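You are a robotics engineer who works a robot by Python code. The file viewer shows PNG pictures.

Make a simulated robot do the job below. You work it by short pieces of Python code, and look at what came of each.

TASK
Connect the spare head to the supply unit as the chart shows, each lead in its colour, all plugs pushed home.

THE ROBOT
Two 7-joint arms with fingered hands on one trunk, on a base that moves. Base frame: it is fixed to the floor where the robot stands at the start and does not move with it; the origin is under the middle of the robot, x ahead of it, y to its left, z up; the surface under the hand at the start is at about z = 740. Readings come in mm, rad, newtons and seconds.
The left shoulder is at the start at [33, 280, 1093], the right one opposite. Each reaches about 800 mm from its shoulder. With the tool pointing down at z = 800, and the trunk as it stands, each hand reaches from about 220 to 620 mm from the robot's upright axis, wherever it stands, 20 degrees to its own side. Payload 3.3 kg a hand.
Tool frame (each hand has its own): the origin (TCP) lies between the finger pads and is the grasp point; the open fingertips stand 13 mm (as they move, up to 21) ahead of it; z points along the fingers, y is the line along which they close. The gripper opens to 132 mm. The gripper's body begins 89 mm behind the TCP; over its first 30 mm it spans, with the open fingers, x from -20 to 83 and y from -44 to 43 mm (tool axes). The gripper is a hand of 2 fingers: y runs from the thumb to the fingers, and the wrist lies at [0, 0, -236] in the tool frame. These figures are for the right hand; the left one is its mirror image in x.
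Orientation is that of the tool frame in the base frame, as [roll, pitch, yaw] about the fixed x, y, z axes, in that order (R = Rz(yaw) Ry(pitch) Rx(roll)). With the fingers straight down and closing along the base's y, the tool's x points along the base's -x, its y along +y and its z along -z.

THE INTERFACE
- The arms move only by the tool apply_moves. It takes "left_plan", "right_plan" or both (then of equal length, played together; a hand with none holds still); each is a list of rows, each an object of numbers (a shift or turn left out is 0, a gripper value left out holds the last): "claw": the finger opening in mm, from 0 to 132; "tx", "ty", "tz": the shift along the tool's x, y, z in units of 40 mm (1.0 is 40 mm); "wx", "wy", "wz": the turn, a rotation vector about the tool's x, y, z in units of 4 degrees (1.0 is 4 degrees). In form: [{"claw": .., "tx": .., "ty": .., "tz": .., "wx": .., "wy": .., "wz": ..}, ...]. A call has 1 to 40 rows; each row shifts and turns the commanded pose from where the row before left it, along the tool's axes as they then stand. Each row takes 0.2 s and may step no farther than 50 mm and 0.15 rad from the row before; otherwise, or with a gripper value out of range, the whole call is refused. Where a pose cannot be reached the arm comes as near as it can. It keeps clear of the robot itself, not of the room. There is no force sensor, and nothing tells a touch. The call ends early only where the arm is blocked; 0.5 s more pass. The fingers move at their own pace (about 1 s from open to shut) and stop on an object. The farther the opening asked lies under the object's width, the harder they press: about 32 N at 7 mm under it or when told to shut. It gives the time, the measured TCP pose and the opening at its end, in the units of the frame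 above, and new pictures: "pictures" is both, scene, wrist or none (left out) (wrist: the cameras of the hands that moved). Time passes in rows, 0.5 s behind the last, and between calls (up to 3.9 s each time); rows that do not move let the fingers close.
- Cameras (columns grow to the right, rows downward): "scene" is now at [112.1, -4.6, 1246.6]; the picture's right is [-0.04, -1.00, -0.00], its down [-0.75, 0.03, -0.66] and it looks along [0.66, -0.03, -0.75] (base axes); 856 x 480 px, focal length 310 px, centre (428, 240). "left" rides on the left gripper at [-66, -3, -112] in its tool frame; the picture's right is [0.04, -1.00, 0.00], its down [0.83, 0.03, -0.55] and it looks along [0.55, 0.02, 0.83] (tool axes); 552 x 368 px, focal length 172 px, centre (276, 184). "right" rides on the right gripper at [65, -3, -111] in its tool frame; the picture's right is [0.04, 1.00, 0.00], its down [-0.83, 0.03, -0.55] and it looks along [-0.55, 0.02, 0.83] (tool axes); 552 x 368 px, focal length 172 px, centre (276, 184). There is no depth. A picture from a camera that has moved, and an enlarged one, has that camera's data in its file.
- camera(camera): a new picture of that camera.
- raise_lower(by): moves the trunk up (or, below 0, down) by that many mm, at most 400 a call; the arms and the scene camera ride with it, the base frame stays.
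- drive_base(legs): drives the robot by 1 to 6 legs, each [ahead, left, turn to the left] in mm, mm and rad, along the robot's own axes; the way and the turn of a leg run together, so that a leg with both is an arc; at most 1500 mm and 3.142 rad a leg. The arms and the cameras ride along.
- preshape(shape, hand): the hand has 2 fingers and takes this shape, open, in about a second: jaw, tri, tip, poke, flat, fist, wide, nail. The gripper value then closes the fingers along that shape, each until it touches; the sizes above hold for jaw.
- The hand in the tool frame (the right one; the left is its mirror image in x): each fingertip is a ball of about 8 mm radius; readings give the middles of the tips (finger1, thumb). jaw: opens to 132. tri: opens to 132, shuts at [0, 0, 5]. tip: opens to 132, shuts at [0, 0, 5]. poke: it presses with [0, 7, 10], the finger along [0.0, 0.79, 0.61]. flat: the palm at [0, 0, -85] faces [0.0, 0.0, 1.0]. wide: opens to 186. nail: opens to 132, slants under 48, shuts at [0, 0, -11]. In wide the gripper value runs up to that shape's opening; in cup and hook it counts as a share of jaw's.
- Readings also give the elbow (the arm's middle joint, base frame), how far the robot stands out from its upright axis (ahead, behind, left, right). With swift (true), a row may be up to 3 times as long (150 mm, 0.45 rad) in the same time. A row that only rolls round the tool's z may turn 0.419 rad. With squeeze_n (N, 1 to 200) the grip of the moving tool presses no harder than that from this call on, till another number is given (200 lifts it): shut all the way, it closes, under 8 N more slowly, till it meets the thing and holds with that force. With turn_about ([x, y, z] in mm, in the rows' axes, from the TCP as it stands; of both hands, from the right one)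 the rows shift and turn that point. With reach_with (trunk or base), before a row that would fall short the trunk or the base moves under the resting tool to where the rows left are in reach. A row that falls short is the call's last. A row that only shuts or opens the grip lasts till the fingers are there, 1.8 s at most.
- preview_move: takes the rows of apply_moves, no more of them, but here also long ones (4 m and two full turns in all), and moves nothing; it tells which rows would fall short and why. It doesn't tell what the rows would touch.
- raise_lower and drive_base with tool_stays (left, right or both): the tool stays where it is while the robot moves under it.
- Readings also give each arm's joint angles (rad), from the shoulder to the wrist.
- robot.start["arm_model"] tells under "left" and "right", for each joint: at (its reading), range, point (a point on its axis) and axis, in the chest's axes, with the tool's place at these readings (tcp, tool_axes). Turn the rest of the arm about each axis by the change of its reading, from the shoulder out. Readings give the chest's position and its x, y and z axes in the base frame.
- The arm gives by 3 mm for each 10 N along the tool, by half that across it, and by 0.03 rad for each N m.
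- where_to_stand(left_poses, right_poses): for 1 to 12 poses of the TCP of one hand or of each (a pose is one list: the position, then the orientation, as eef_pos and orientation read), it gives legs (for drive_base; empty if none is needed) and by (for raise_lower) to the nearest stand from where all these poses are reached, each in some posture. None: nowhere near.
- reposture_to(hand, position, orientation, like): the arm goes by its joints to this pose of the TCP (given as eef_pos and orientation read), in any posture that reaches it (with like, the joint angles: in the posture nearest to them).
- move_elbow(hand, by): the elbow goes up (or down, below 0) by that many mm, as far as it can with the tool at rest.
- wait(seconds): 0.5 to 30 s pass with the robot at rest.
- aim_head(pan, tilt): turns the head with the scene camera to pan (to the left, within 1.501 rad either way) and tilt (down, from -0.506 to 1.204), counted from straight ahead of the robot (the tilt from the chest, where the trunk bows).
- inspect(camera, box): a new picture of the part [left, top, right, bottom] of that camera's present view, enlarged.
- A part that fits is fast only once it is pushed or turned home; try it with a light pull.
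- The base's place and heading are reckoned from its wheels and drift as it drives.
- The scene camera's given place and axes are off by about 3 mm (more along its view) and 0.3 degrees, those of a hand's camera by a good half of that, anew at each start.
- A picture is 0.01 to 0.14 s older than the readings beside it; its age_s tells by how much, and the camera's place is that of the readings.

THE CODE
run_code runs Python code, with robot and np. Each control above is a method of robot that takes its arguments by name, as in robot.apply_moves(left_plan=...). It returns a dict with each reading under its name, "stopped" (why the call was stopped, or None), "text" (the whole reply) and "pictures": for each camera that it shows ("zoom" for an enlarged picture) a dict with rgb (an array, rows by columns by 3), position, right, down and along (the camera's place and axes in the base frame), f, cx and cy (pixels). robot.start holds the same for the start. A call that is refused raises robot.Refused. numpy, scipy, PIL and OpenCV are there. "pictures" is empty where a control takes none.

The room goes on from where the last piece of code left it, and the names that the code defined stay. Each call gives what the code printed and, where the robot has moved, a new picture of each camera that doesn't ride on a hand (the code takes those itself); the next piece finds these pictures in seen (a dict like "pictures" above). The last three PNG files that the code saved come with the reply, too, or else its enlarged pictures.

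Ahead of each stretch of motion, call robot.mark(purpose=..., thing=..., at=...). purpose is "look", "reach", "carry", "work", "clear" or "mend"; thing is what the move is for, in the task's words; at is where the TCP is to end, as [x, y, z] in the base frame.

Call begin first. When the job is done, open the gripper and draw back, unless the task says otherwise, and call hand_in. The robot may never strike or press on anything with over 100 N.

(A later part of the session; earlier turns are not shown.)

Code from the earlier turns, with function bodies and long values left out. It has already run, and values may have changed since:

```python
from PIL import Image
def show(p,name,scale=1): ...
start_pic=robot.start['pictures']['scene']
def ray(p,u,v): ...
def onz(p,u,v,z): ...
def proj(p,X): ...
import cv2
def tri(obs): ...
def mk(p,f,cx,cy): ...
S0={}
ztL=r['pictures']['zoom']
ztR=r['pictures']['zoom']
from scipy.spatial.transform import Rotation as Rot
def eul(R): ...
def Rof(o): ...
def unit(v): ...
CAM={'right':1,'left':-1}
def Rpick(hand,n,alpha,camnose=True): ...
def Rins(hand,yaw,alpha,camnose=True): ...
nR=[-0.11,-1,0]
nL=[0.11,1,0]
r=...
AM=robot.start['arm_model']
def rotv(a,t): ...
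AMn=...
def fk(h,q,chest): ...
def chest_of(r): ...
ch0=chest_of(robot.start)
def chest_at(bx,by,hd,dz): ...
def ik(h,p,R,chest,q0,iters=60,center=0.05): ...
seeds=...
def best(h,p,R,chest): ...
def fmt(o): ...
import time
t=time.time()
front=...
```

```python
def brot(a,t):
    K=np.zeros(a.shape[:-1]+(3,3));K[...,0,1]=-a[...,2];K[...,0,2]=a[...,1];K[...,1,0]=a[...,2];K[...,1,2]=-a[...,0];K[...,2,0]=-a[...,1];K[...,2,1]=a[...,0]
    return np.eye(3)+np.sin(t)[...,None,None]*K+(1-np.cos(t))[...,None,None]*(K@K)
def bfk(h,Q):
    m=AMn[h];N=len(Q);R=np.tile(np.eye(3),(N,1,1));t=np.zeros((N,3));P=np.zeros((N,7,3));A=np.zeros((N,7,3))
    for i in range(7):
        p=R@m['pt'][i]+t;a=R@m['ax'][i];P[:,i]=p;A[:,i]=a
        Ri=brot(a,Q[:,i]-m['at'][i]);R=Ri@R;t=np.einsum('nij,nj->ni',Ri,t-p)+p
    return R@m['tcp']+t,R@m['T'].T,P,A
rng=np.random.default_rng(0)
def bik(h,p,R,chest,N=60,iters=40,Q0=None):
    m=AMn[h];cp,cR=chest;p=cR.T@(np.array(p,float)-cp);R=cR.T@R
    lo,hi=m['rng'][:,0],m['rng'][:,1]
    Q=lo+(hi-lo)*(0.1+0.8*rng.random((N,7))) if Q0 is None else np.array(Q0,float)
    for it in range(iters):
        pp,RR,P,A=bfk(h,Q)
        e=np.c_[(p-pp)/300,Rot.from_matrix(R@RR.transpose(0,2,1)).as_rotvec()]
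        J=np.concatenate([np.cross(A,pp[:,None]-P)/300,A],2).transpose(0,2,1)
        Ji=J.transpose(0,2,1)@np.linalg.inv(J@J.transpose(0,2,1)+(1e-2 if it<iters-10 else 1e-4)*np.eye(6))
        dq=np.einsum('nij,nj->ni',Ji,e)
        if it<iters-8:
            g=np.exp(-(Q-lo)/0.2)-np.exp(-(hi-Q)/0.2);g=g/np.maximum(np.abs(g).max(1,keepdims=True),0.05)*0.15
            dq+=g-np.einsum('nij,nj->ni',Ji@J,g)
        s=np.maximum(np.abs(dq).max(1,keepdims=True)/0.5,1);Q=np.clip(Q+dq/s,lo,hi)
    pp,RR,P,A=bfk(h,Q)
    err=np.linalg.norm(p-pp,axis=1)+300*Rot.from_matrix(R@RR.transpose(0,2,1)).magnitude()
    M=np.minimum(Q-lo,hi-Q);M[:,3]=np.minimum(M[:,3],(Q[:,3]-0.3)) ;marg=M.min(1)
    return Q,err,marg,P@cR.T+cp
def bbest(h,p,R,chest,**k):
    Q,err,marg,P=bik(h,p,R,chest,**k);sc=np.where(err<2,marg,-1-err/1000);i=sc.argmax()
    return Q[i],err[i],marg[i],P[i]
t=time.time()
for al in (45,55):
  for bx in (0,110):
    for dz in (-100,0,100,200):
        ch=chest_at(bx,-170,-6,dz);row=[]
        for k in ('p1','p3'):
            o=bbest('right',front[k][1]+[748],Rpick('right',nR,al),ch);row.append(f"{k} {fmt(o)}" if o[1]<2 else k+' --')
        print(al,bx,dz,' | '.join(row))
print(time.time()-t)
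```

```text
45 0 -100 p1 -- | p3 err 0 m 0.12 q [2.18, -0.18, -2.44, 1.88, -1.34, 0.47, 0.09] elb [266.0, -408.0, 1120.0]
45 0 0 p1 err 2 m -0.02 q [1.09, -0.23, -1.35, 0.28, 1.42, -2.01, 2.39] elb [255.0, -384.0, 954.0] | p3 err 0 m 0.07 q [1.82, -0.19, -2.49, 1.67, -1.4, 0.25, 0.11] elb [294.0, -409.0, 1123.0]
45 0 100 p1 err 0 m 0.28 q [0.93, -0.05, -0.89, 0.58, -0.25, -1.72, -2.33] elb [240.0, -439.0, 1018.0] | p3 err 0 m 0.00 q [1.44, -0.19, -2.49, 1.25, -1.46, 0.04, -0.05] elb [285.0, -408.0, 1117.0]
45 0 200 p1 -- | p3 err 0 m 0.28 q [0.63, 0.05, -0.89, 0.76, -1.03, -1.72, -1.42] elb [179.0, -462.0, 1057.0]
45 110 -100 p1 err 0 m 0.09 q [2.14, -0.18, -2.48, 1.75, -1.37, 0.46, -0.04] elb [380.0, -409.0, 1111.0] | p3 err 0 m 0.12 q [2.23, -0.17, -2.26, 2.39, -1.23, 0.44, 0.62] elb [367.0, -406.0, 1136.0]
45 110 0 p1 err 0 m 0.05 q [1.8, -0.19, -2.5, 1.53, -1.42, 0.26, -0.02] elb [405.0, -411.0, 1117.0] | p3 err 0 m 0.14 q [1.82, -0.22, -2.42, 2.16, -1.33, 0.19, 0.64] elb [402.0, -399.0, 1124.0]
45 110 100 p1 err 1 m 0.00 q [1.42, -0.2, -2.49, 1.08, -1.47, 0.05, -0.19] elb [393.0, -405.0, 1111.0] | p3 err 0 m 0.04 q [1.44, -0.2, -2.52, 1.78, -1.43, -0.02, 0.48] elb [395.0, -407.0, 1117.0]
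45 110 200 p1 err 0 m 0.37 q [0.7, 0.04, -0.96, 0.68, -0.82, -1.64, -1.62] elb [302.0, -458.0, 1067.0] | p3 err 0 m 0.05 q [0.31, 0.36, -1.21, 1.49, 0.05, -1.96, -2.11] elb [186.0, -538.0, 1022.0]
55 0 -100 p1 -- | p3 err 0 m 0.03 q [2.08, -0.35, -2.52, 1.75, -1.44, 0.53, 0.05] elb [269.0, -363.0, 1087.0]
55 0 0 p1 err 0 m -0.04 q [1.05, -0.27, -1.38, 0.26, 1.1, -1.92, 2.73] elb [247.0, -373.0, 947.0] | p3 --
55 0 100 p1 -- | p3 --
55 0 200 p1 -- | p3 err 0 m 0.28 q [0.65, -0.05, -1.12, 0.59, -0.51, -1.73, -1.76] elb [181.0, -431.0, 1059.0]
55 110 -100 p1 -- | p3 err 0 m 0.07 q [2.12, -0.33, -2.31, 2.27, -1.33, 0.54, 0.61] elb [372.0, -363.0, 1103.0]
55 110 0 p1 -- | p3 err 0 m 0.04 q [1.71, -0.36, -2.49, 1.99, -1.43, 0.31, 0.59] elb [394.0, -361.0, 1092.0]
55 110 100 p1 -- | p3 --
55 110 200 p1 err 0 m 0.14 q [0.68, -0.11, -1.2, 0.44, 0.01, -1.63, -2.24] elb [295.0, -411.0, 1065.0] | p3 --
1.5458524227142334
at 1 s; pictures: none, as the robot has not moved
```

```python
def fam(h,p,R,ch,N=12,iters=40):
    Q0=np.array([1.9,0.1,-2.2,1.6,-1.2,0.1,0.4])+rng.normal(size=(N,7))*np.array([.3,.3,.25,.3,.15,.3,.5])
    m=AMn[h];Q0=np.clip(Q0,m['rng'][:,0],m['rng'][:,1])
    Q,err,marg,P=bik(h,p,R,ch,Q0=Q0,iters=iters);sc=np.where(err<2,marg,-err/100);i=sc.argmax()
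    return Q[i],err[i],sc[i],P[i]
def gam(R,n,g): return rotv(unit([n[0],n[1],0]),np.radians(g))@R
t=time.time()
for al in (40,45):
 for dz in (-150,-75,0):
  for by in (-160,-100):
    ch=chest_at(115,by,-6,dz);row=[]
    for k in ('p1','p2','bl','p3'):
        row.append(f"{k} {fam('left',front[k][0]+[748],Rpick('left',nL,al),ch)[2]:.2f}/{fam('right',front[k][1]+[748],Rpick('right',nR,al),ch)[2]:.2f}")
    for k,p,yw in (('A',[756,204,1012],0),('E',[739,42,1012],-15),('J',[679,69,1012],-15)): row.append(f"{k} {fam('left',p,Rins('left',yw,al),ch)[2]:.2f}")
    for k,p,yw in ((1,[723,-89,890],28),(1,[723,-89,890],-6),(5,[705,-250,890],-6),(6,[660,-102,890],15)): row.append(f"{k}@{yw} {fam('right',p,Rins('right',yw,al),ch)[2]:.2f}")
    print(al,dz,by,' '.join(row))
print(time.time()-t)
r=robot.camera(camera='left');pl=r['pictures']['left']
o,d=ray(pl,430/1.5,280/1.5);print([o+d*(x-o[0])/d[0] for x in (100,130,160)])
o,d=ray(ztL,440/1.5,428/1.5);print([o+d*(x-o[0])/d[0] for x in (50,80,100)])
```

```text
40 -150 -160 p1 0.12/0.12 p2 0.07/0.12 bl 0.17/0.21 p3 0.00/-0.06 A 0.29 E 0.38 J 0.29 1@28 0.03 1@-6 -4.01 5@-6 0.22 6@15 0.08
40 -150 -100 p1 0.15/0.07 p2 0.13/0.18 bl 0.25/0.14 p3 0.19/-0.51 A 0.30 E 0.40 J 0.32 1@28 0.29 1@-6 -0.67 5@-6 0.38 6@15 0.29
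40 -75 -160 p1 0.11/0.12 p2 0.07/0.11 bl 0.18/0.22 p3 0.08/0.06 A 0.35 E 0.43 J 0.35 1@28 0.11 1@-6 -2.04 5@-6 0.25 6@15 0.11
40 -75 -100 p1 0.14/0.08 p2 0.11/0.16 bl 0.21/0.13 p3 0.15/-0.04 A 0.35 E 0.44 J 0.38 1@28 0.34 1@-6 -1.20 5@-6 0.38 6@15 0.30
40 0 -160 p1 0.10/0.10 p2 0.07/0.09 bl 0.12/0.15 p3 0.16/0.15 A 0.43 E 0.50 J 0.42 1@28 0.14 1@-6 -1.63 5@-6 0.28 6@15 0.14
40 0 -100 p1 0.10/0.09 p2 0.10/0.12 bl 0.15/0.09 p3 0.11/0.07 A 0.42 E 0.49 J 0.43 1@28 0.37 1@-6 -0.17 5@-6 0.39 6@15 0.32
45 -150 -160 p1 0.09/0.09 p2 0.05/0.03 bl 0.21/0.23 p3 0.04/0.03 A 0.26 E 0.36 J 0.28 1@28 -0.78 1@-6 -3.22 5@-6 0.19 6@15 0.02
45 -150 -100 p1 0.11/0.05 p2 0.10/0.15 bl 0.16/0.16 p3 0.14/-0.36 A 0.28 E 0.37 J 0.31 1@28 0.19 1@-6 -2.09 5@-6 0.37 6@15 0.25
45 -75 -160 p1 0.08/0.08 p2 0.04/0.02 bl 0.16/0.18 p3 0.14/0.12 A 0.32 E 0.41 J 0.33 1@28 -0.25 1@-6 -4.00 5@-6 0.23 6@15 0.06
45 -75 -100 p1 0.08/0.05 p2 0.08/0.12 bl 0.12/0.11 p3 0.07/0.04 A 0.33 E 0.42 J 0.37 1@28 0.26 1@-6 -0.78 5@-6 0.39 6@15 0.27
45 0 -160 p1 0.06/0.05 p2 0.04/0.01 bl 0.09/0.12 p3 0.13/0.13 A 0.39 E 0.47 J 0.40 1@28 0.02 1@-6 -1.48 5@-6 0.25 6@15 0.09
45 0 -100 p1 0.04/0.05 p2 0.06/0.07 bl 0.10/0.06 p3 0.04/0.05 A 0.39 E 0.47 J 0.42 1@28 0.29 1@-6 -0.69 5@-6 0.39 6@15 0.28
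4.849576473236084
[array([100. ,  15.3, 848.1]), array([130. ,  17.3, 891.6]), array([160. ,  19.3, 935.1])]
[array([ 50. ,  -3.4, 712.2]), array([ 80. ,  -0.1, 760.9]), array([100. ,   2.1, 793.4])]
at 1 s; pictures: none, as the robot has not moved
```

```python
from scipy.interpolate import CubicSpline, PchipInterpolator
from scipy.spatial.transform import Slerp, RotationSpline
ST={'r':robot.camera(camera='scene')}
print([k for k in ST['r'].keys()])
def upd(r):
    if 'left_eef_pos' in r: ST['r']=r
    return r
if 'left_eef_pos' not in ST['r']: ST['r']=robot.start
def pose(h,r=None):
    r=r or ST['r'];return np.array(r[h+'_eef_pos'],float),Rof(r[h+'_orientation'])
def dense(p0,R0,wps,blend=0.0):
    """polyline through waypoints (p,R), rounded by smoothing; returns dense samples"""
    P=[np.array(p0,float)];Rs=[R0];
    for p,R in wps:
        p=np.array(p,float);R=Rs[-1] if R is None else R
        pa,Ra=P[-1],Rs[-1];w=Rot.from_matrix(Ra.T@R).as_rotvec()
        n=max(2,int(np.ceil(max(np.linalg.norm(p-pa)/2,np.linalg.norm(w)/0.006))))
        for s in np.linspace(0,1,n+1)[1:]:
            P.append(pa+(p-pa)*s);Rs.append(Ra@Rot.from_rotvec(w*s).as_matrix())
    P=np.array(P);Q=Rot.from_matrix(np.array(Rs)).as_quat()
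    for i in range(1,len(Q)):
        if Q[i]@Q[i-1]<0:Q[i]*=-1
    if blend>0:
        k=int(blend/2);X=np.c_[P,Q];Y=X.copy();N=len(X)
        for i in range(N):
            kk=min(k,i,N-1-i);Y[i]=X[i-kk:i+kk+1].mean(0)
        P,Q=Y[:,:3],Y[:,3:]
    return P,Rot.from_quat(Q).as_matrix()
def plen(P,Rs,vmax,wmax):
    d=np.linalg.norm(np.diff(P,axis=0),axis=1)/vmax
    a=Rot.from_matrix(Rs[:-1].transpose(0,2,1)@Rs[1:]).magnitude()/wmax
    return np.r_[0,np.cumsum(np.maximum(np.maximum(d,a),1e-9))]
def sample(P,Rs,s,n):
    w=np.ones(n)
    if n>=6: w[0]=w[-1]=0.4;w[1]=w[-2]=0.75
    elif n>=3: w[0]=w[-1]=0.6
    u=np.cumsum(w)/w.sum()*s[-1];u=np.minimum(u,s[-1])
    return np.array([np.interp(u,s,P[:,k]) for k in range(3)]).T,Slerp(s,Rot.from_matrix(Rs))(u).as_matrix()
def torows(p0,R0,Ps,Rs,claw=None,claw0=None):
    rows=[];p,R=p0,R0;n=len(Ps)
    for i,(pn,Rn) in enumerate(zip(Ps,Rs)):
        t=R.T@(pn-p)/40;w=np.degrees(Rot.from_matrix(R.T@Rn).as_rotvec())/4
        row=dict(tx=float(t[0]),ty=float(t[1]),tz=float(t[2]),wx=float(w[0]),wy=float(w[1]),wz=float(w[2]))
        if claw is not None and i==0: row['claw']=float(claw)
        rows.append(row);p,R=pn,Rn
    return rows
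def plan(left=None,right=None,v=36,w=0.12,blend=40,claw={},nmin=1,frm={}):
    D={};n=nmin
    for h,wps in (('left',left),('right',right)):
        if wps is None: continue
        p0,R0=frm.get(h) or pose(h);P,Rs=dense(p0,R0,wps,blend);s=plen(P,Rs,v,w);D[h]=(p0,R0,P,Rs,s)
        n=max(n,int(np.ceil(s[-1]+(1.7 if s[-1]>3.2 else 0.8 if s[-1]>1.5 else 0))))
    return {h+'_plan':torows(p0,R0,*sample(P,Rs,s,n),claw=claw.get(h)) for h,(p0,R0,P,Rs,s) in D.items()}
def report(r=None):
    r=r or ST['r']
    for h in ('left','right'):
        print(h,r[h+'_eef_pos'],r[h+'_orientation'],'w',r[h+'_grip_width'],'q',np.round(r[h+'_joint angles'],2).tolist(),'elb',r[h+'_elbow'])
    print('t',r['time_s'],'base',r['robot x, y, heading'],'chest',r['chest position'],'stopped',r['stopped'])
def run(pl,**kw):
    r=upd(robot.apply_moves(**pl,**kw));report(r)
    extra=[l for l in r['text'].split('\n') if not l.startswith(('left_','right_','time_s','trunk travel','robot x','stands out','chest','head pan'))]
    if extra: print(extra)
    return r
def prev(pl):
    r=robot.preview_move(**pl);print({k:len(v) for k,v in pl.items()},r['text'][:900]);return r
AL=42
RL=Rpick('left',[0,1,0],AL-6);RR=Rpick('right',[0,-1,0],AL-6)
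pl=plan(left=[([371,275,850],RL)],right=[([375,-375,850],RR)],claw=dict(left=30,right=30))
r=prev(pl);print({k:v for k,v in r.items() if k!='text'})
```

```text
['stopped', 'text', 'taken', 'pictures']
{'left_plan': 16, 'right_plan': 16} left hand would fall short: row 4, 5, 6, 7, 8, 9, 10, 11, 12, 13, 14, 15, 16 (row 4: joint 3, 5 at its end (1 is at the shoulder); short by 31.0 mm and 0.122 rad; another posture of the arm reaches the last pose; with reach_with the robot looks for a place from which the rows are in reach)
left fingertips at the last pose, as now bent (base frame): [[295.0, 280.0, 848.0], [444.0, 280.0, 848.0]]
right fingertips at the last pose, as now bent (base frame): [[301.0, -377.0, 847.0], [449.0, -377.0, 847.0]]
{'stopped': None, 'left hand would fall short': 'row 4, 5, 6, 7, 8, 9, 10, 11, 12, 13, 14, 15, 16 (row 4: joint 3, 5 at its end (1 is at the shoulder); short by 31.0 mm and 0.122 rad; another posture of the arm reaches the last pose; with reach_with the robot looks for a place from which the rows are in reach)', 'left fingertips at the last pose, as now bent (base frame)': [[295.0, 280.0, 848.0], [444.0, 280.0, 848.0]], 'right fingertips at the last pose, as now bent (base frame)': [[301.0, -377.0, 847.0], [449.0, -377.0, 847.0]], 'pictures': {}}
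at 1 s; pictures: scene
```

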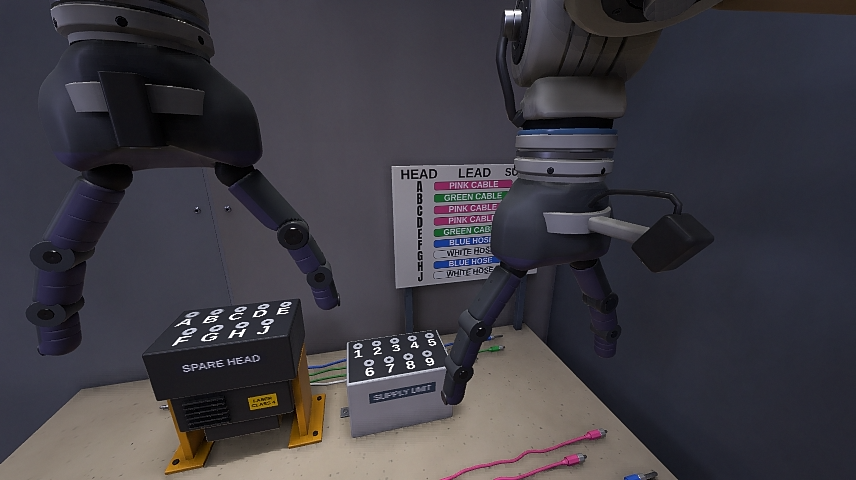

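```python
Rz=lambda d: rotv([0,0,1.],np.radians(d))
for mid,yw,al in (([365,230,1030],-40,0),([365,260,1000],-30,10),([365,200,1080],-60,-10)):
    pl=plan(left=[(mid,Rz(yw)@Rpick('left',[0,1,0],al)),([371,275,850],RL)],right=[([375,-375,850],RR)],claw=dict(left=30,right=30),blend=80)
    r=prev(pl)
```

```text
{'left_plan': 17, 'right_plan': 17} every row is in reach
left fingertips at the last pose, as now bent (base frame): [[295.0, 280.0, 848.0], [444.0, 280.0, 848.0]]
right fingertips at the last pose, as now bent (base frame): [[300.0, -377.0, 847.0], [448.0, -377.0, 848.0]]
{'left_plan': 17, 'right_plan': 17} every row is in reach
left fingertips at the last pose, as now bent (base frame): [[295.0, 280.0, 848.0], [444.0, 280.0, 848.0]]
right fingertips at the last pose, as now bent (base frame): [[300.0, -377.0, 847.0], [448.0, -377.0, 848.0]]
{'left_plan': 18, 'right_plan': 18} every row is in reach
left fingertips at the last pose, as now bent (base frame): [[295.0, 280.0, 848.0], [444.0, 280.0, 848.0]]
right fingertips at the last pose, as now bent (base frame): [[300.0, -377.0, 847.0], [448.0, -377.0, 847.0]]
at 1 s; pictures: scene
```

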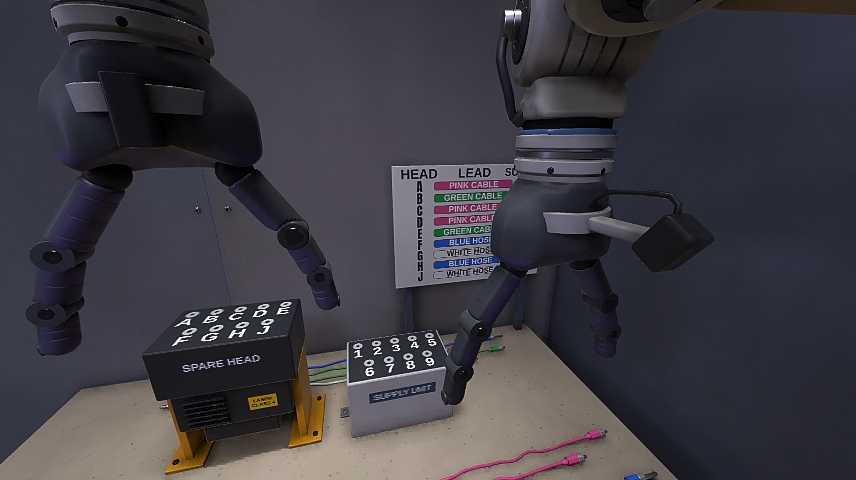

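```python
pl=plan(left=[([365,245,1015],Rz(-35)@Rpick('left',[0,1,0],4)),([371,275,850],RL)],right=[([375,-375,850],RR)],claw=dict(left=30,right=30),blend=80)
robot.mark(purpose='reach',thing='pink cable',at=[375,-375,850])
r=run(pl)
print(np.round(eul(RL),3).tolist(),np.round(eul(RR),3).tolist())
r=robot.inspect(camera='scene',box=[380,150,620,310]); show(r['pictures']['zoom'],'a.png')
for h in ('left','right'):
    r=robot.camera(camera=h); show(r['pictures'][h],h+'.png',1.5)
```

```text
left [370.4, 276.6, 853.2] [3.139, 0.632, -1.571] w 30.0 q [2.23, -0.09, -2.38, 1.84, -1.3, 0.47, -0.0] elb [281.7, 233.7, 1238.5]
right [375.0, -374.1, 851.5] [3.142, -0.628, -1.571] w 30.2 q [2.28, 0.14, -2.55, 1.96, -1.23, 0.3, -0.13] elb [279.7, -304.7, 1247.2]
t 6.0 base [-2.2, 0.1, -0.001] chest [17.9, -0.3, 1093.1] stopped None
["left joints allow a turn about the tool's z of: [2.967, -2.967]", "right joints allow a turn about the tool's z of: [3.142, -2.793]"]
[3.142, 0.628, -1.571] [3.142, -0.628, -1.571]
at 6 s; pictures: scene, a.png, left.png, right.png
```

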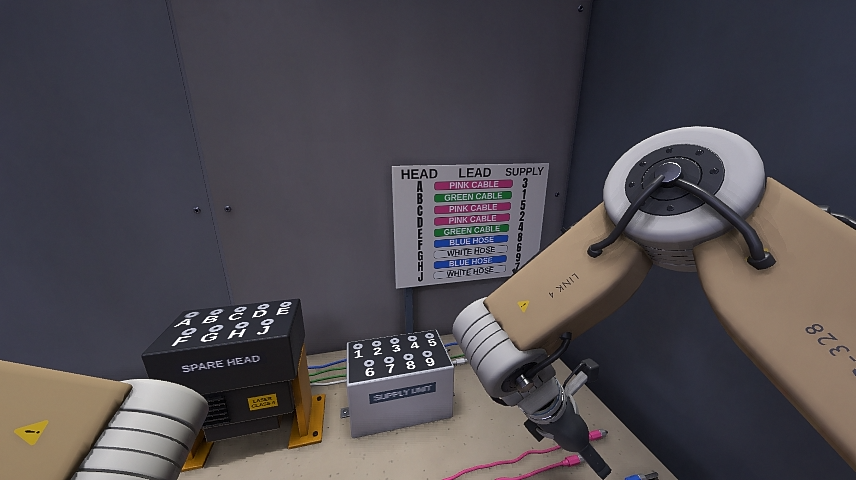

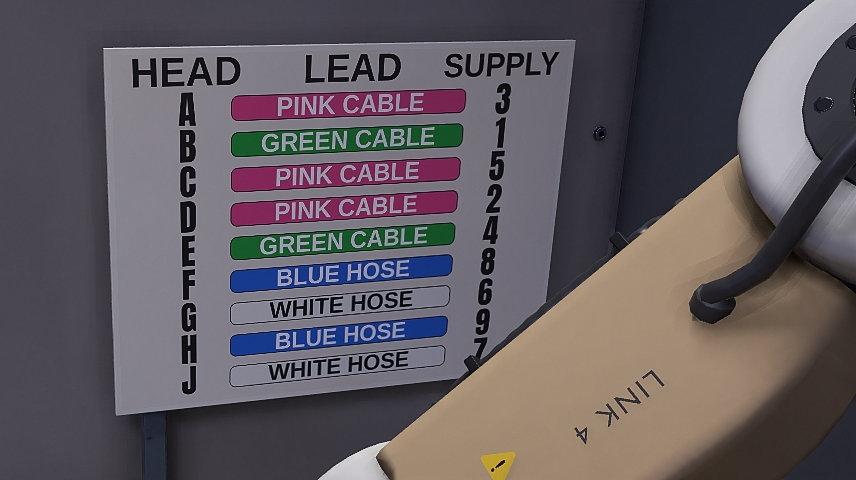

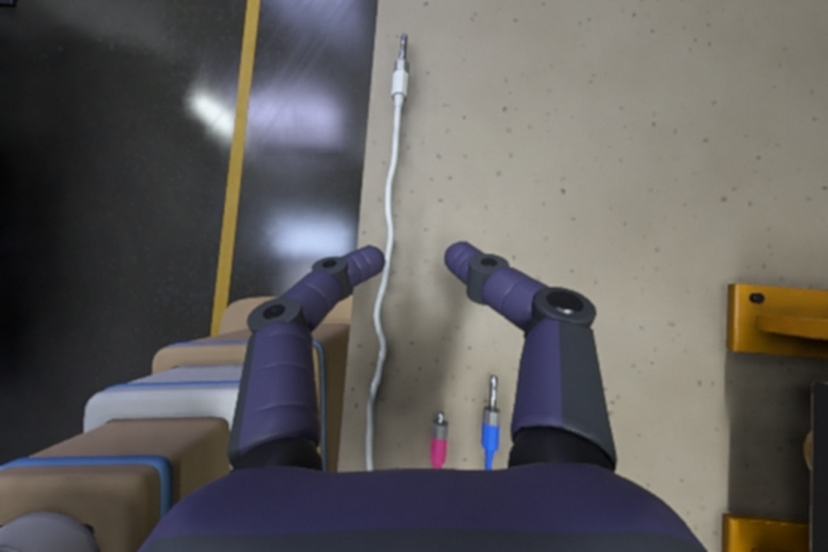

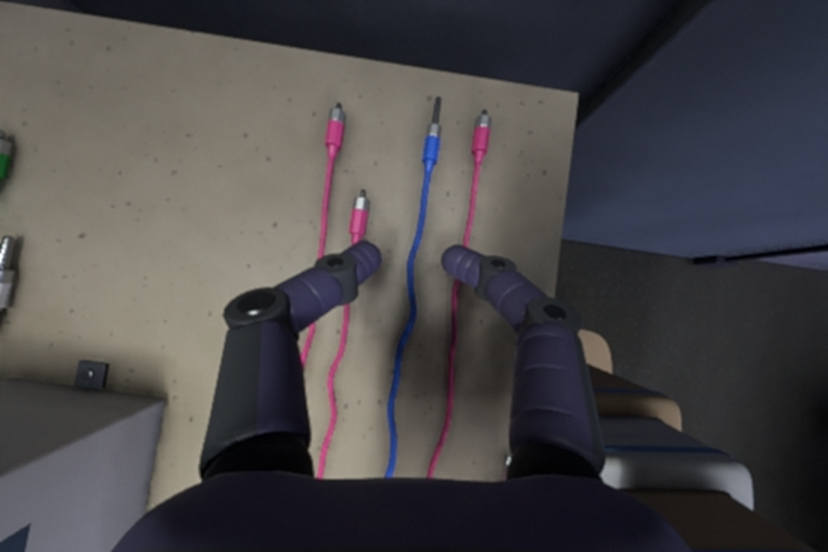

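```python
chart=dict(A=('pink',3),B=('green',1),C=('pink',5),D=('pink',2),E=('green',4),F=('blue',8),G=('white',6),H=('blue',9),J=('white',7))
pre={h:robot.camera(camera=h)['pictures'][h] for h in ('left','right')}
robot.mark(purpose='reach',thing='pink cable',at=[451,-510,850])
r=upd(robot.drive_base(legs=[[123,-93,-0.106]]));report(r)
r=upd(robot.aim_head(pan=0.05,tilt=0.62))
for h in ('left','right'):
    r=robot.camera(camera=h); show(r['pictures'][h],h+'.png',1.5)
```

```text
left [515.8, 135.8, 853.3] [3.14, 0.633, -1.683] w 30.0 q [2.22, -0.09, -2.38, 1.84, -1.3, 0.47, 0.0] elb [426.8, 103.1, 1235.9]
right [451.5, -512.7, 851.2] [3.139, -0.628, -1.679] w 30.2 q [2.28, 0.14, -2.56, 1.96, -1.23, 0.3, -0.13] elb [362.6, -433.6, 1249.6]
t 7.9 base [119.9, -98.6, -0.105] chest [136.9, -101.8, 1093.1] stopped None
at 9 s; pictures: scene, left.png, right.png
```

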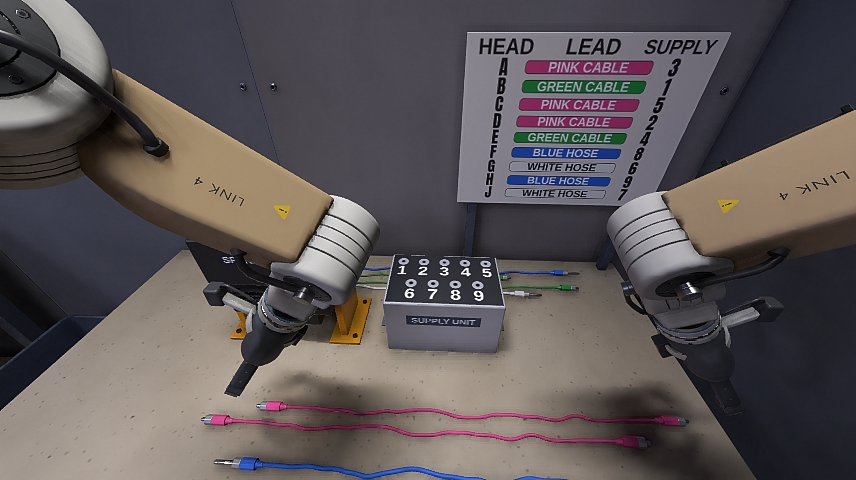

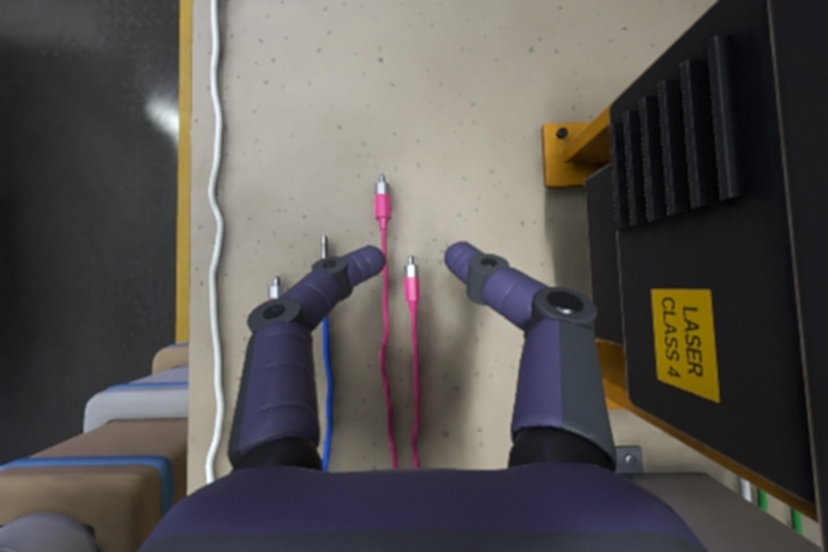

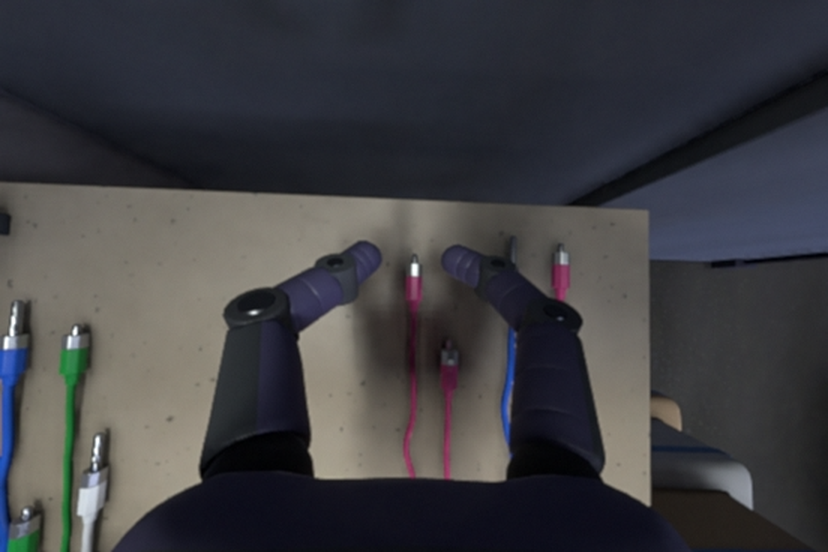

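```python
from PIL import ImageDraw
def zoom(cam,cx,cy,k=6):
    W,H=(856,480) if cam=='scene' else (552,368)
    w,h=W/k,H/k
    l=min(max(cx-w/2,0),W-w);t=min(max(cy-h/2,0),H-h)
    z=robot.inspect(camera=cam,box=[float(l),float(t),float(l+w),float(t+h)])['pictures']['zoom'];z['cam']=cam
    return z
def cam_now(cam): return robot.camera(camera=cam)['pictures'][cam]
def zoom_at(cam,X,k=6):
    p=cam_now(cam);u,v=proj(p,X);return zoom(cam,u,v,k)
def grid(zs,name,scale=1.5,marks=None,cols=2,gamma=1.0):
    ims=[]
    for i,z in enumerate(zs):
        a=z['rgb']
        if gamma!=1: a=(255*(a/255.)**gamma).astype(np.uint8)
        im=Image.fromarray(a);s=scale if im.width<700 else 1
        im=im.resize((int(im.width*s),int(im.height*s)),Image.LANCZOS);d=ImageDraw.Draw(im)
        if marks and marks[i] is not None:
            for m in marks[i]:
                X=m
                u,v=proj(z,X)*s;d.line([u-4,v,u+4,v],fill=(255,255,0));d.line([u,v-4,u,v+4],fill=(255,255,0))
        ims.append(im)
    w=max(i.width for i in ims);h=max(i.height for i in ims);cols=min(cols,len(ims));rows=(len(ims)+cols-1)//cols
    G=Image.new('RGB',(w*cols,h*rows))
    for i,im in enumerate(ims):G.paste(im,((i%cols)*w,(i//cols)*h))
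    G.save(name)
def tips(h):
    p,R=pose(h);return [p+R@np.array(t) for t in ST['r'][h+'_fingertips']]
zl=zoom('left',275,185,6);zr=zoom('right',275,185,6)
grid([zl],'a.png',marks=[tips('left')]);grid([zr],'b.png',marks=[tips('right')])
zsl=zoom('scene',245,412,6);zsr=zoom('scene',655,430,6)
grid([zsl,zsr],'c.png',cols=1,gamma=0.8)
print(ST['r']['left_fingertips'],ST['r']['right_fingertips'])
np.set_printoptions(precision=2,suppress=True,linewidth=150)
for z in (zl,zr,zsl): print({k:(v.tolist() if hasattr(v,'tolist') else v) for k,v in z.items() if k!='rgb'})
```

```text
[[-0.6, 22.8, 5.6], [-0.2, -23.4, 5.3]] [[0.3, 22.1, 3.6], [0.3, -23.5, 5.8]]
{'position': [518.8, 123.8, 982.2], 'right': [0.9898, -0.1406, -0.0231], 'down': [-0.1415, -0.9888, -0.0462], 'along': [-0.0163, 0.049, -0.9987], 'f': 1028.3, 'cx': 282.0, 'cy': 178.0, 'age_s': 0.127, 'cam': 'left'}
{'position': [455.6, -499.1, 980.6], 'right': [-0.9969, 0.0749, 0.0251], 'down': [0.0738, 0.9963, -0.043], 'along': [-0.0282, -0.041, -0.9988], 'f': 1028.3, 'cx': 282.0, 'cy': 178.0, 'age_s': 0.109, 'cam': 'right'}
{'position': [242.1, -108.9, 1264.6], 'right': [-0.0584, -0.9983, -0.0007], 'down': [-0.5841, 0.0348, -0.8109], 'along': [0.8096, -0.047, -0.5851], 'f': 1859.4, 'cx': 1526.0, 'cy': -792.0, 'age_s': 0.14, 'cam': 'scene'}
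at 9 s; pictures: a.png, b.png, c.png
```

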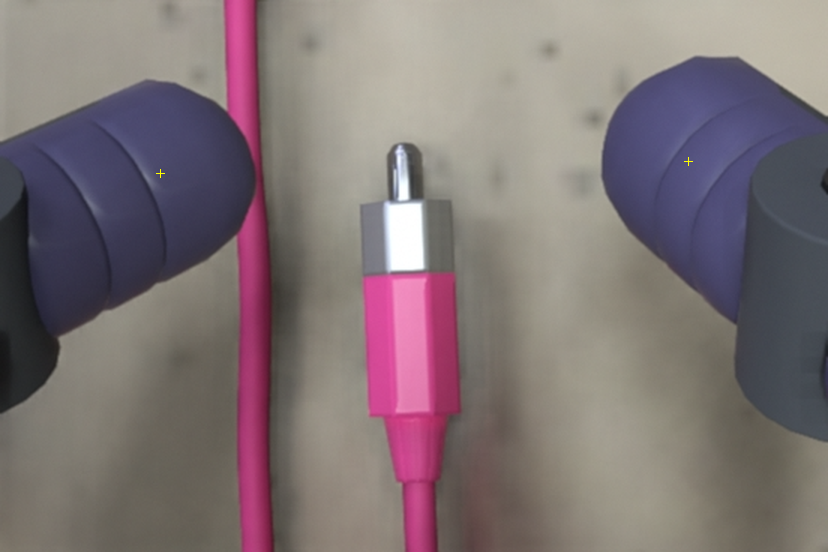

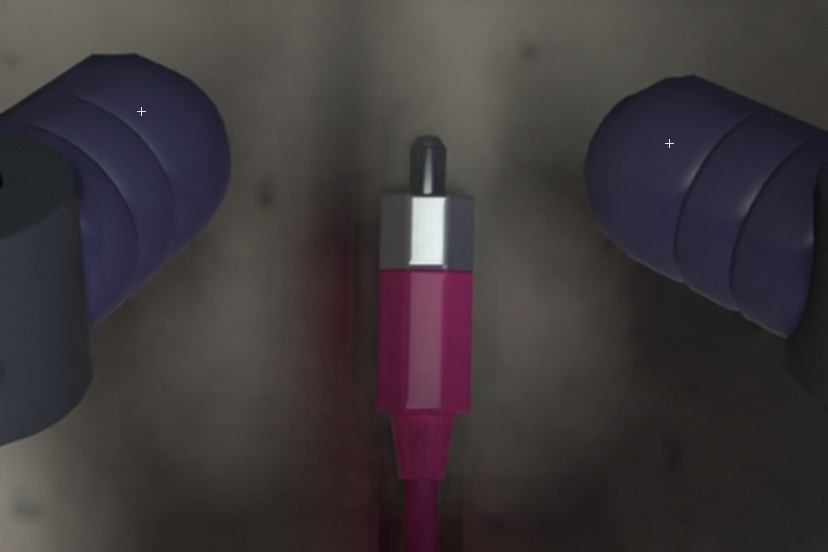

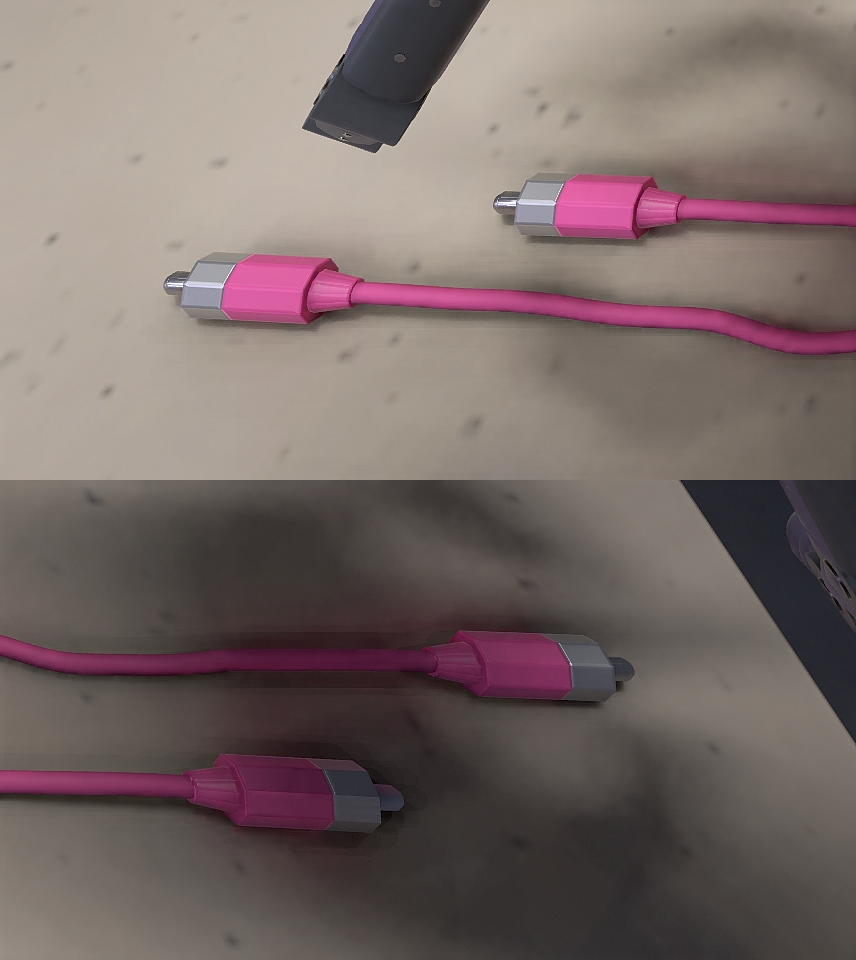

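```python
for nm,a,b in [('Ltip',(zl,404/1.5,144/1.5),(zsl,494,203)),('Lrear',(zl,418/1.5,481/1.5),(zsl,682,209)),('Rtip',(zr,428/1.5,136/1.5),(zsr,634,190)),('Rrear',(zr,422/1.5,479/1.5),(zsr,431,182))]:
    print(nm,tri([a,b]))
for z,pts in ((zl,[(404,144),(406.5,200),(409,273),(415,415),(418,481)]),(zr,[(428,136),(427,196),(426,269),(423.5,411),(422,479)])):
    print([onz(z,u/1.5,v/1.5,zz) for (u,v),zz in zip(pts,(747,754,754,754,750))])
# supply sockets from this stand
zs=zoom('scene',444,290,6);show(zs,'a.png')
def holes(z,X0s,rad=4.5):
    """centre of the dark hole in the light ring near each predicted point"""
    g=cv2.cvtColor(z['rgb'],cv2.COLOR_RGB2GRAY).astype(np.float32);out={}
    for k,X in X0s.items():
        n=121;s=0.2
        xs=(np.arange(n)-n//2)*s;GX,GY=np.meshgrid(xs,xs,indexing='ij')
        X=np.array(X,float)
        for it in range(3):
            D=np.stack([X[0]+GX,X[1]+GY,np.full_like(GX,X[2])],-1)-z['position']
            zz=D@z['along'];U=z['cx']+z['f']*(D@z['right'])/zz;V=z['cy']+z['f']*(D@z['down'])/zz
            I=cv2.remap(g,(U-0.5).astype(np.float32),(V-0.5).astype(np.float32),cv2.INTER_LINEAR,borderValue=0)
            kx=np.arange(-30,31)*s;KR=np.hypot(*np.meshgrid(kx,kx))
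            K=np.where(KR<2.6,-1./(KR<2.6).sum(),0)+np.where((KR>3.8)&(KR<6),1./((KR>3.8)&(KR<6)).sum(),0)
            C=cv2.filter2D(I,-1,K.astype(np.float32),borderType=cv2.BORDER_REPLICATE)
            lim=np.hypot(GX,GY)<(rad if it==0 else 2);C[~lim]=-1e3
            i,j=np.unravel_index(C.argmax(),C.shape);sc=C[i,j]
            near=np.hypot(GX-GX[i,j],GY-GY[i,j])<4.3
            hi=np.percentile(I[near],90);lo=np.percentile(I[near],10)
            W=np.clip(((hi+lo)/2-I)/(hi-lo+1e-6)*4+0.5,0,1)*near
            X=X+np.array([(W*GX).sum(),(W*GY).sum(),0])/max(W.sum(),1e-6)
        out[k]=(X,float(sc),2*np.sqrt(W.sum()*s*s/np.pi))
    return out
Hs=holes(zs,{k:[*S0[k][:2],869] for k in range(1,10)},rad=8)
for k,v in Hs.items():print(k,v,S0[k])
```

```text
Ltip (array([513.21, 156.74, 745.56]), [2.569556807439923, 2.5695568074399198])
Lrear (array([508.13, 104.9 , 746.79]), [2.23040190268592, 2.2304019026859008])
Rtip (array([ 445.71, -528.83,  750.51]), [1.3807233594015145, 1.3807233594015227])
Rrear (array([ 450.61, -477.67,  750.54]), [1.130410763729464, 1.1304107637294694])
[array([514.73, 154.44, 747.  ]), array([514.05, 145.2 , 754.  ]), array([512.9 , 134.41, 754.  ]), array([510.83, 113.53, 754.  ]), array([509.76, 103.53, 750.  ])]
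[array([ 446.75, -528.53,  747.  ]), array([ 447.83, -518.8 ,  754.  ]), array([ 448.78, -508.08,  754.  ]), array([ 450.71, -487.34,  754.  ]), array([ 451.6 , -477.09,  750.  ])]
1 (array([720.12, -88.23, 869.  ]), 143.38059997558594, np.float32(6.5789056)) [723.   -88.61 868.5 ]
2 (array([ 715.76, -128.48,  869.  ]), 145.2213897705078, np.float32(6.580115)) [ 717.07 -129.09  869.57]
3 (array([ 711.38, -168.73,  869.  ]), 146.30233764648438, np.float32(6.5837836)) [ 713.33 -169.33  869.  ]
4 (array([ 706.88, -208.97,  869.  ]), 132.05343627929688, np.float32(6.6126614)) [ 709.96 -209.86  868.33]
5 (array([ 702.65, -249.26,  869.  ]), 134.8610382080078, np.float32(6.6249075)) [ 704.92 -249.99  868.87]
6 (array([ 657.35, -101.77,  869.  ]), 148.16464233398438, np.float32(7.4618826)) [ 659.81 -102.27  868.7 ]
7 (array([ 653.01, -142.04,  869.  ]), 148.86656188964844, np.float32(7.4639096)) [ 655.74 -142.9   868.31]
8 (array([ 648.62, -182.27,  869.  ]), 133.5193634033203, np.float32(7.4873385)) [ 652.03 -183.01  868.02]
9 (array([ 644.25, -222.53,  869.  ]), 142.4024658203125, np.float32(7.4777308)) [ 645.75 -223.08  869.2 ]
at 9 s; pictures: a.png
```

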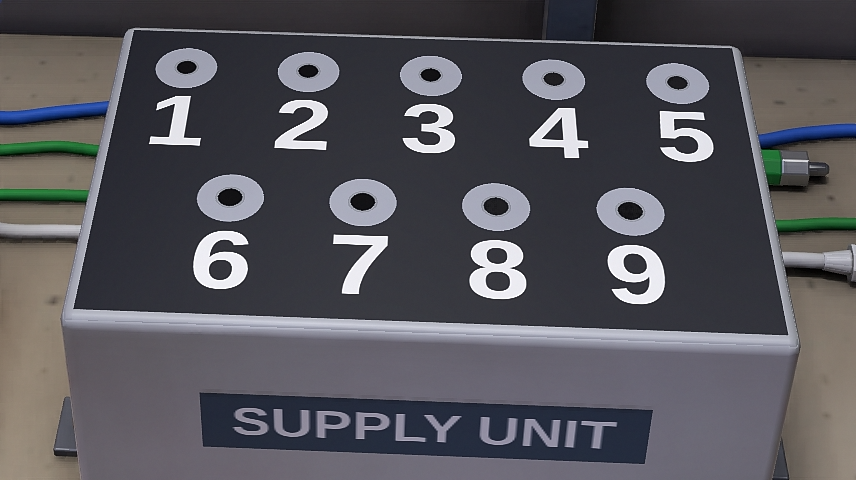

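```python
B=np.array([0,0,5.3])
def tcp_for(ball,R): return np.array(ball,float)-R@B
ZT=740.
nl=unit([0.101,0.995,0]);nr=unit([-0.092,-0.996,0])
GL=np.array([511.8,126.3,ZT+8]);GR=np.array([449.4,-501.5,ZT+8])
RL=Rpick('left',nl,42);RR=Rpick('right',nr,42)
hi1={h:zoom(h,276,160,2) for h in ('left','right')}
up=np.array([0,0,1.])
plf=plan(left=[(tcp_for(GL,RL),RL)],right=[(tcp_for(GR,RR),RR)]);r=prev(plf)
pl=plan(left=[(tcp_for(GL+up*20,RL),RL)],right=[(tcp_for(GR+up*20,RR),RR)],claw=dict(left=23,right=23),v=28)
if 'short' not in r['text']:
    robot.mark(purpose='reach',thing='pink cable',at=GR.tolist())
    r=run(pl)
    print(tcp_for(GL+up*20,RL),tcp_for(GR+up*20,RR))
    hi2={h:zoom(h,276,160,2) for h in ('left','right')}
    zl2=zoom('left',276,178,4);zr2=zoom('right',276,178,4)
    grid([zl2,zr2],'a.png',marks=[[GL],[GR]],cols=2,gamma=0.8)
```

```text
{'left_plan': 4, 'right_plan': 4} every row is in reach
left fingertips at the last pose, as now bent (base frame): [[489.0, 129.0, 749.0], [535.0, 124.0, 749.0]]
right fingertips at the last pose, as now bent (base frame): [[427.0, -498.0, 748.0], [474.0, -503.0, 748.0]]
left [511.3, 123.0, 771.5] [3.138, 0.732, -1.675] w 22.8 q [1.94, -0.28, -2.49, 1.62, -1.31, 0.4, 0.07] elb [439.3, 50.0, 1154.0]
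right [450.6, -496.4, 772.7] [3.138, -0.734, -1.664] w 23.2 q [1.96, -0.0, -2.56, 1.8, -1.3, 0.17, -0.0] elb [407.5, -396.0, 1163.1]
t 11.1 base [119.5, -98.3, -0.105] chest [136.5, -101.4, 1096.5] stopped None
["left joints allow a turn about the tool's z of: [0.175, -2.967]", "right joints allow a turn about the tool's z of: [2.967, -2.967]"]
[511.44 122.77 771.94] [ 449.73 -497.97  771.94]
at 11 s; pictures: scene, a.png
```

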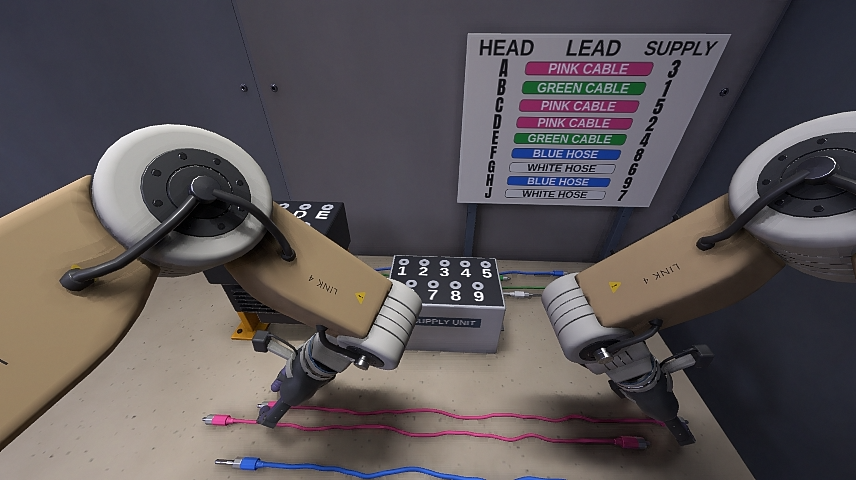

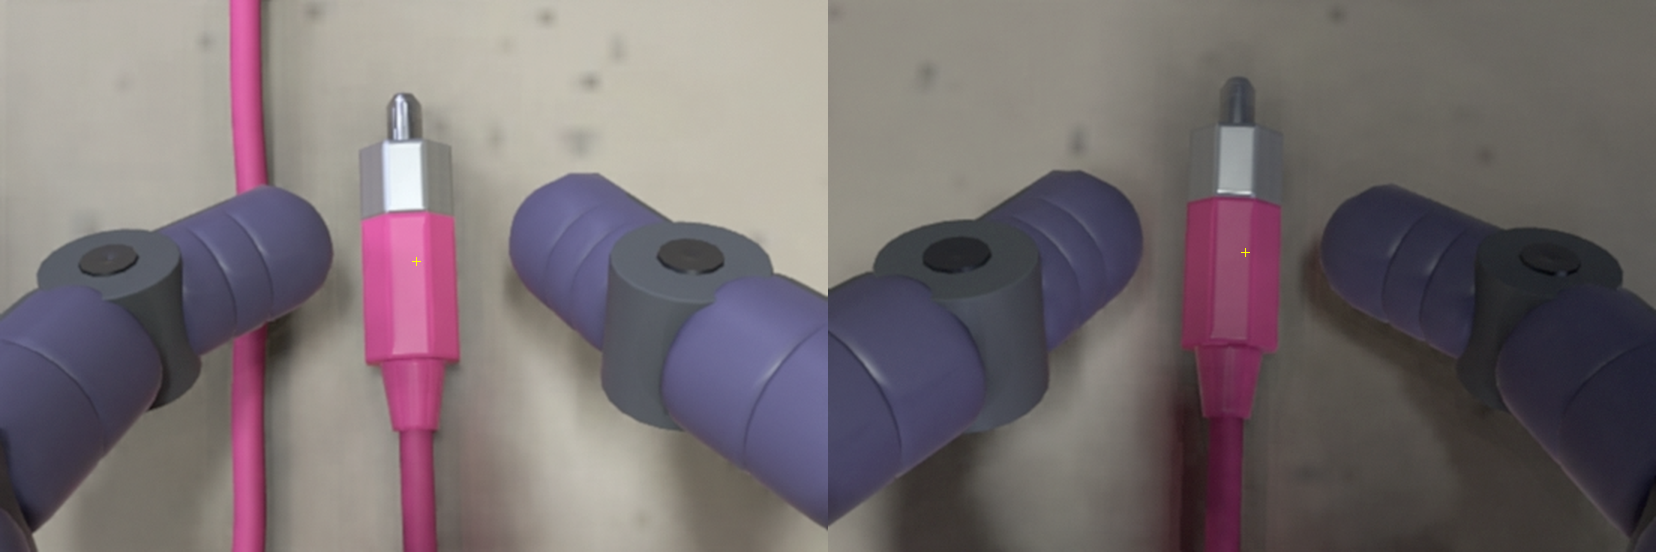

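```python
def ortho(z,C,half,s,zz=None,gray=True):
    n=int(half/s);xs=np.arange(-n,n+1)*s
    GX,GY=np.meshgrid(-xs,-xs,indexing='ij')  # picture up = +x, picture left = +y
    D=np.stack([C[0]+GX,C[1]+GY,np.full_like(GX,C[2] if zz is None else zz)],-1)-z['position']
    d=D@z['along'];U=z['cx']+z['f']*(D@z['right'])/d;V=z['cy']+z['f']*(D@z['down'])/d
    return cv2.remap(z['rgb'],(U-0.5).astype(np.float32),(V-0.5).astype(np.float32),cv2.INTER_LINEAR,borderValue=0)
for h,G in (('left',GL),('right',GR)):
    a=ortho(hi1[h],G,130,0.33,740);b=ortho(hi2[h],G,130,0.33,740)
    Image.fromarray(np.hstack([a,b])).save(h+'.png')
# size ratio of the plug
for h,z1,p1,z2,p2 in (('left',zl,[(404,144),(418,481)],zl2,[(403,93),(418,430)]),('right',zr,[(428,136),(422,479)],zr2,[(1238-828,77),(1225-828,417)])):
    for zz in (742,747,752):
        l=[np.linalg.norm(onz(z,p[0][0]/1.5,p[0][1]/1.5,zz)-onz(z,p[1][0]/1.5,p[1][1]/1.5,zz)) for z,p in ((z1,p1),(z2,p2))]
        print(h,zz,np.array(l))
```

```text
left 742 [52.52 53.13]
left 747 [51.42 51.43]
left 752 [50.33 49.73]
right 742 [53.06 54.43]
right 747 [51.95 52.7 ]
right 752 [50.84 50.98]
at 11 s; pictures: left.png, right.png
```

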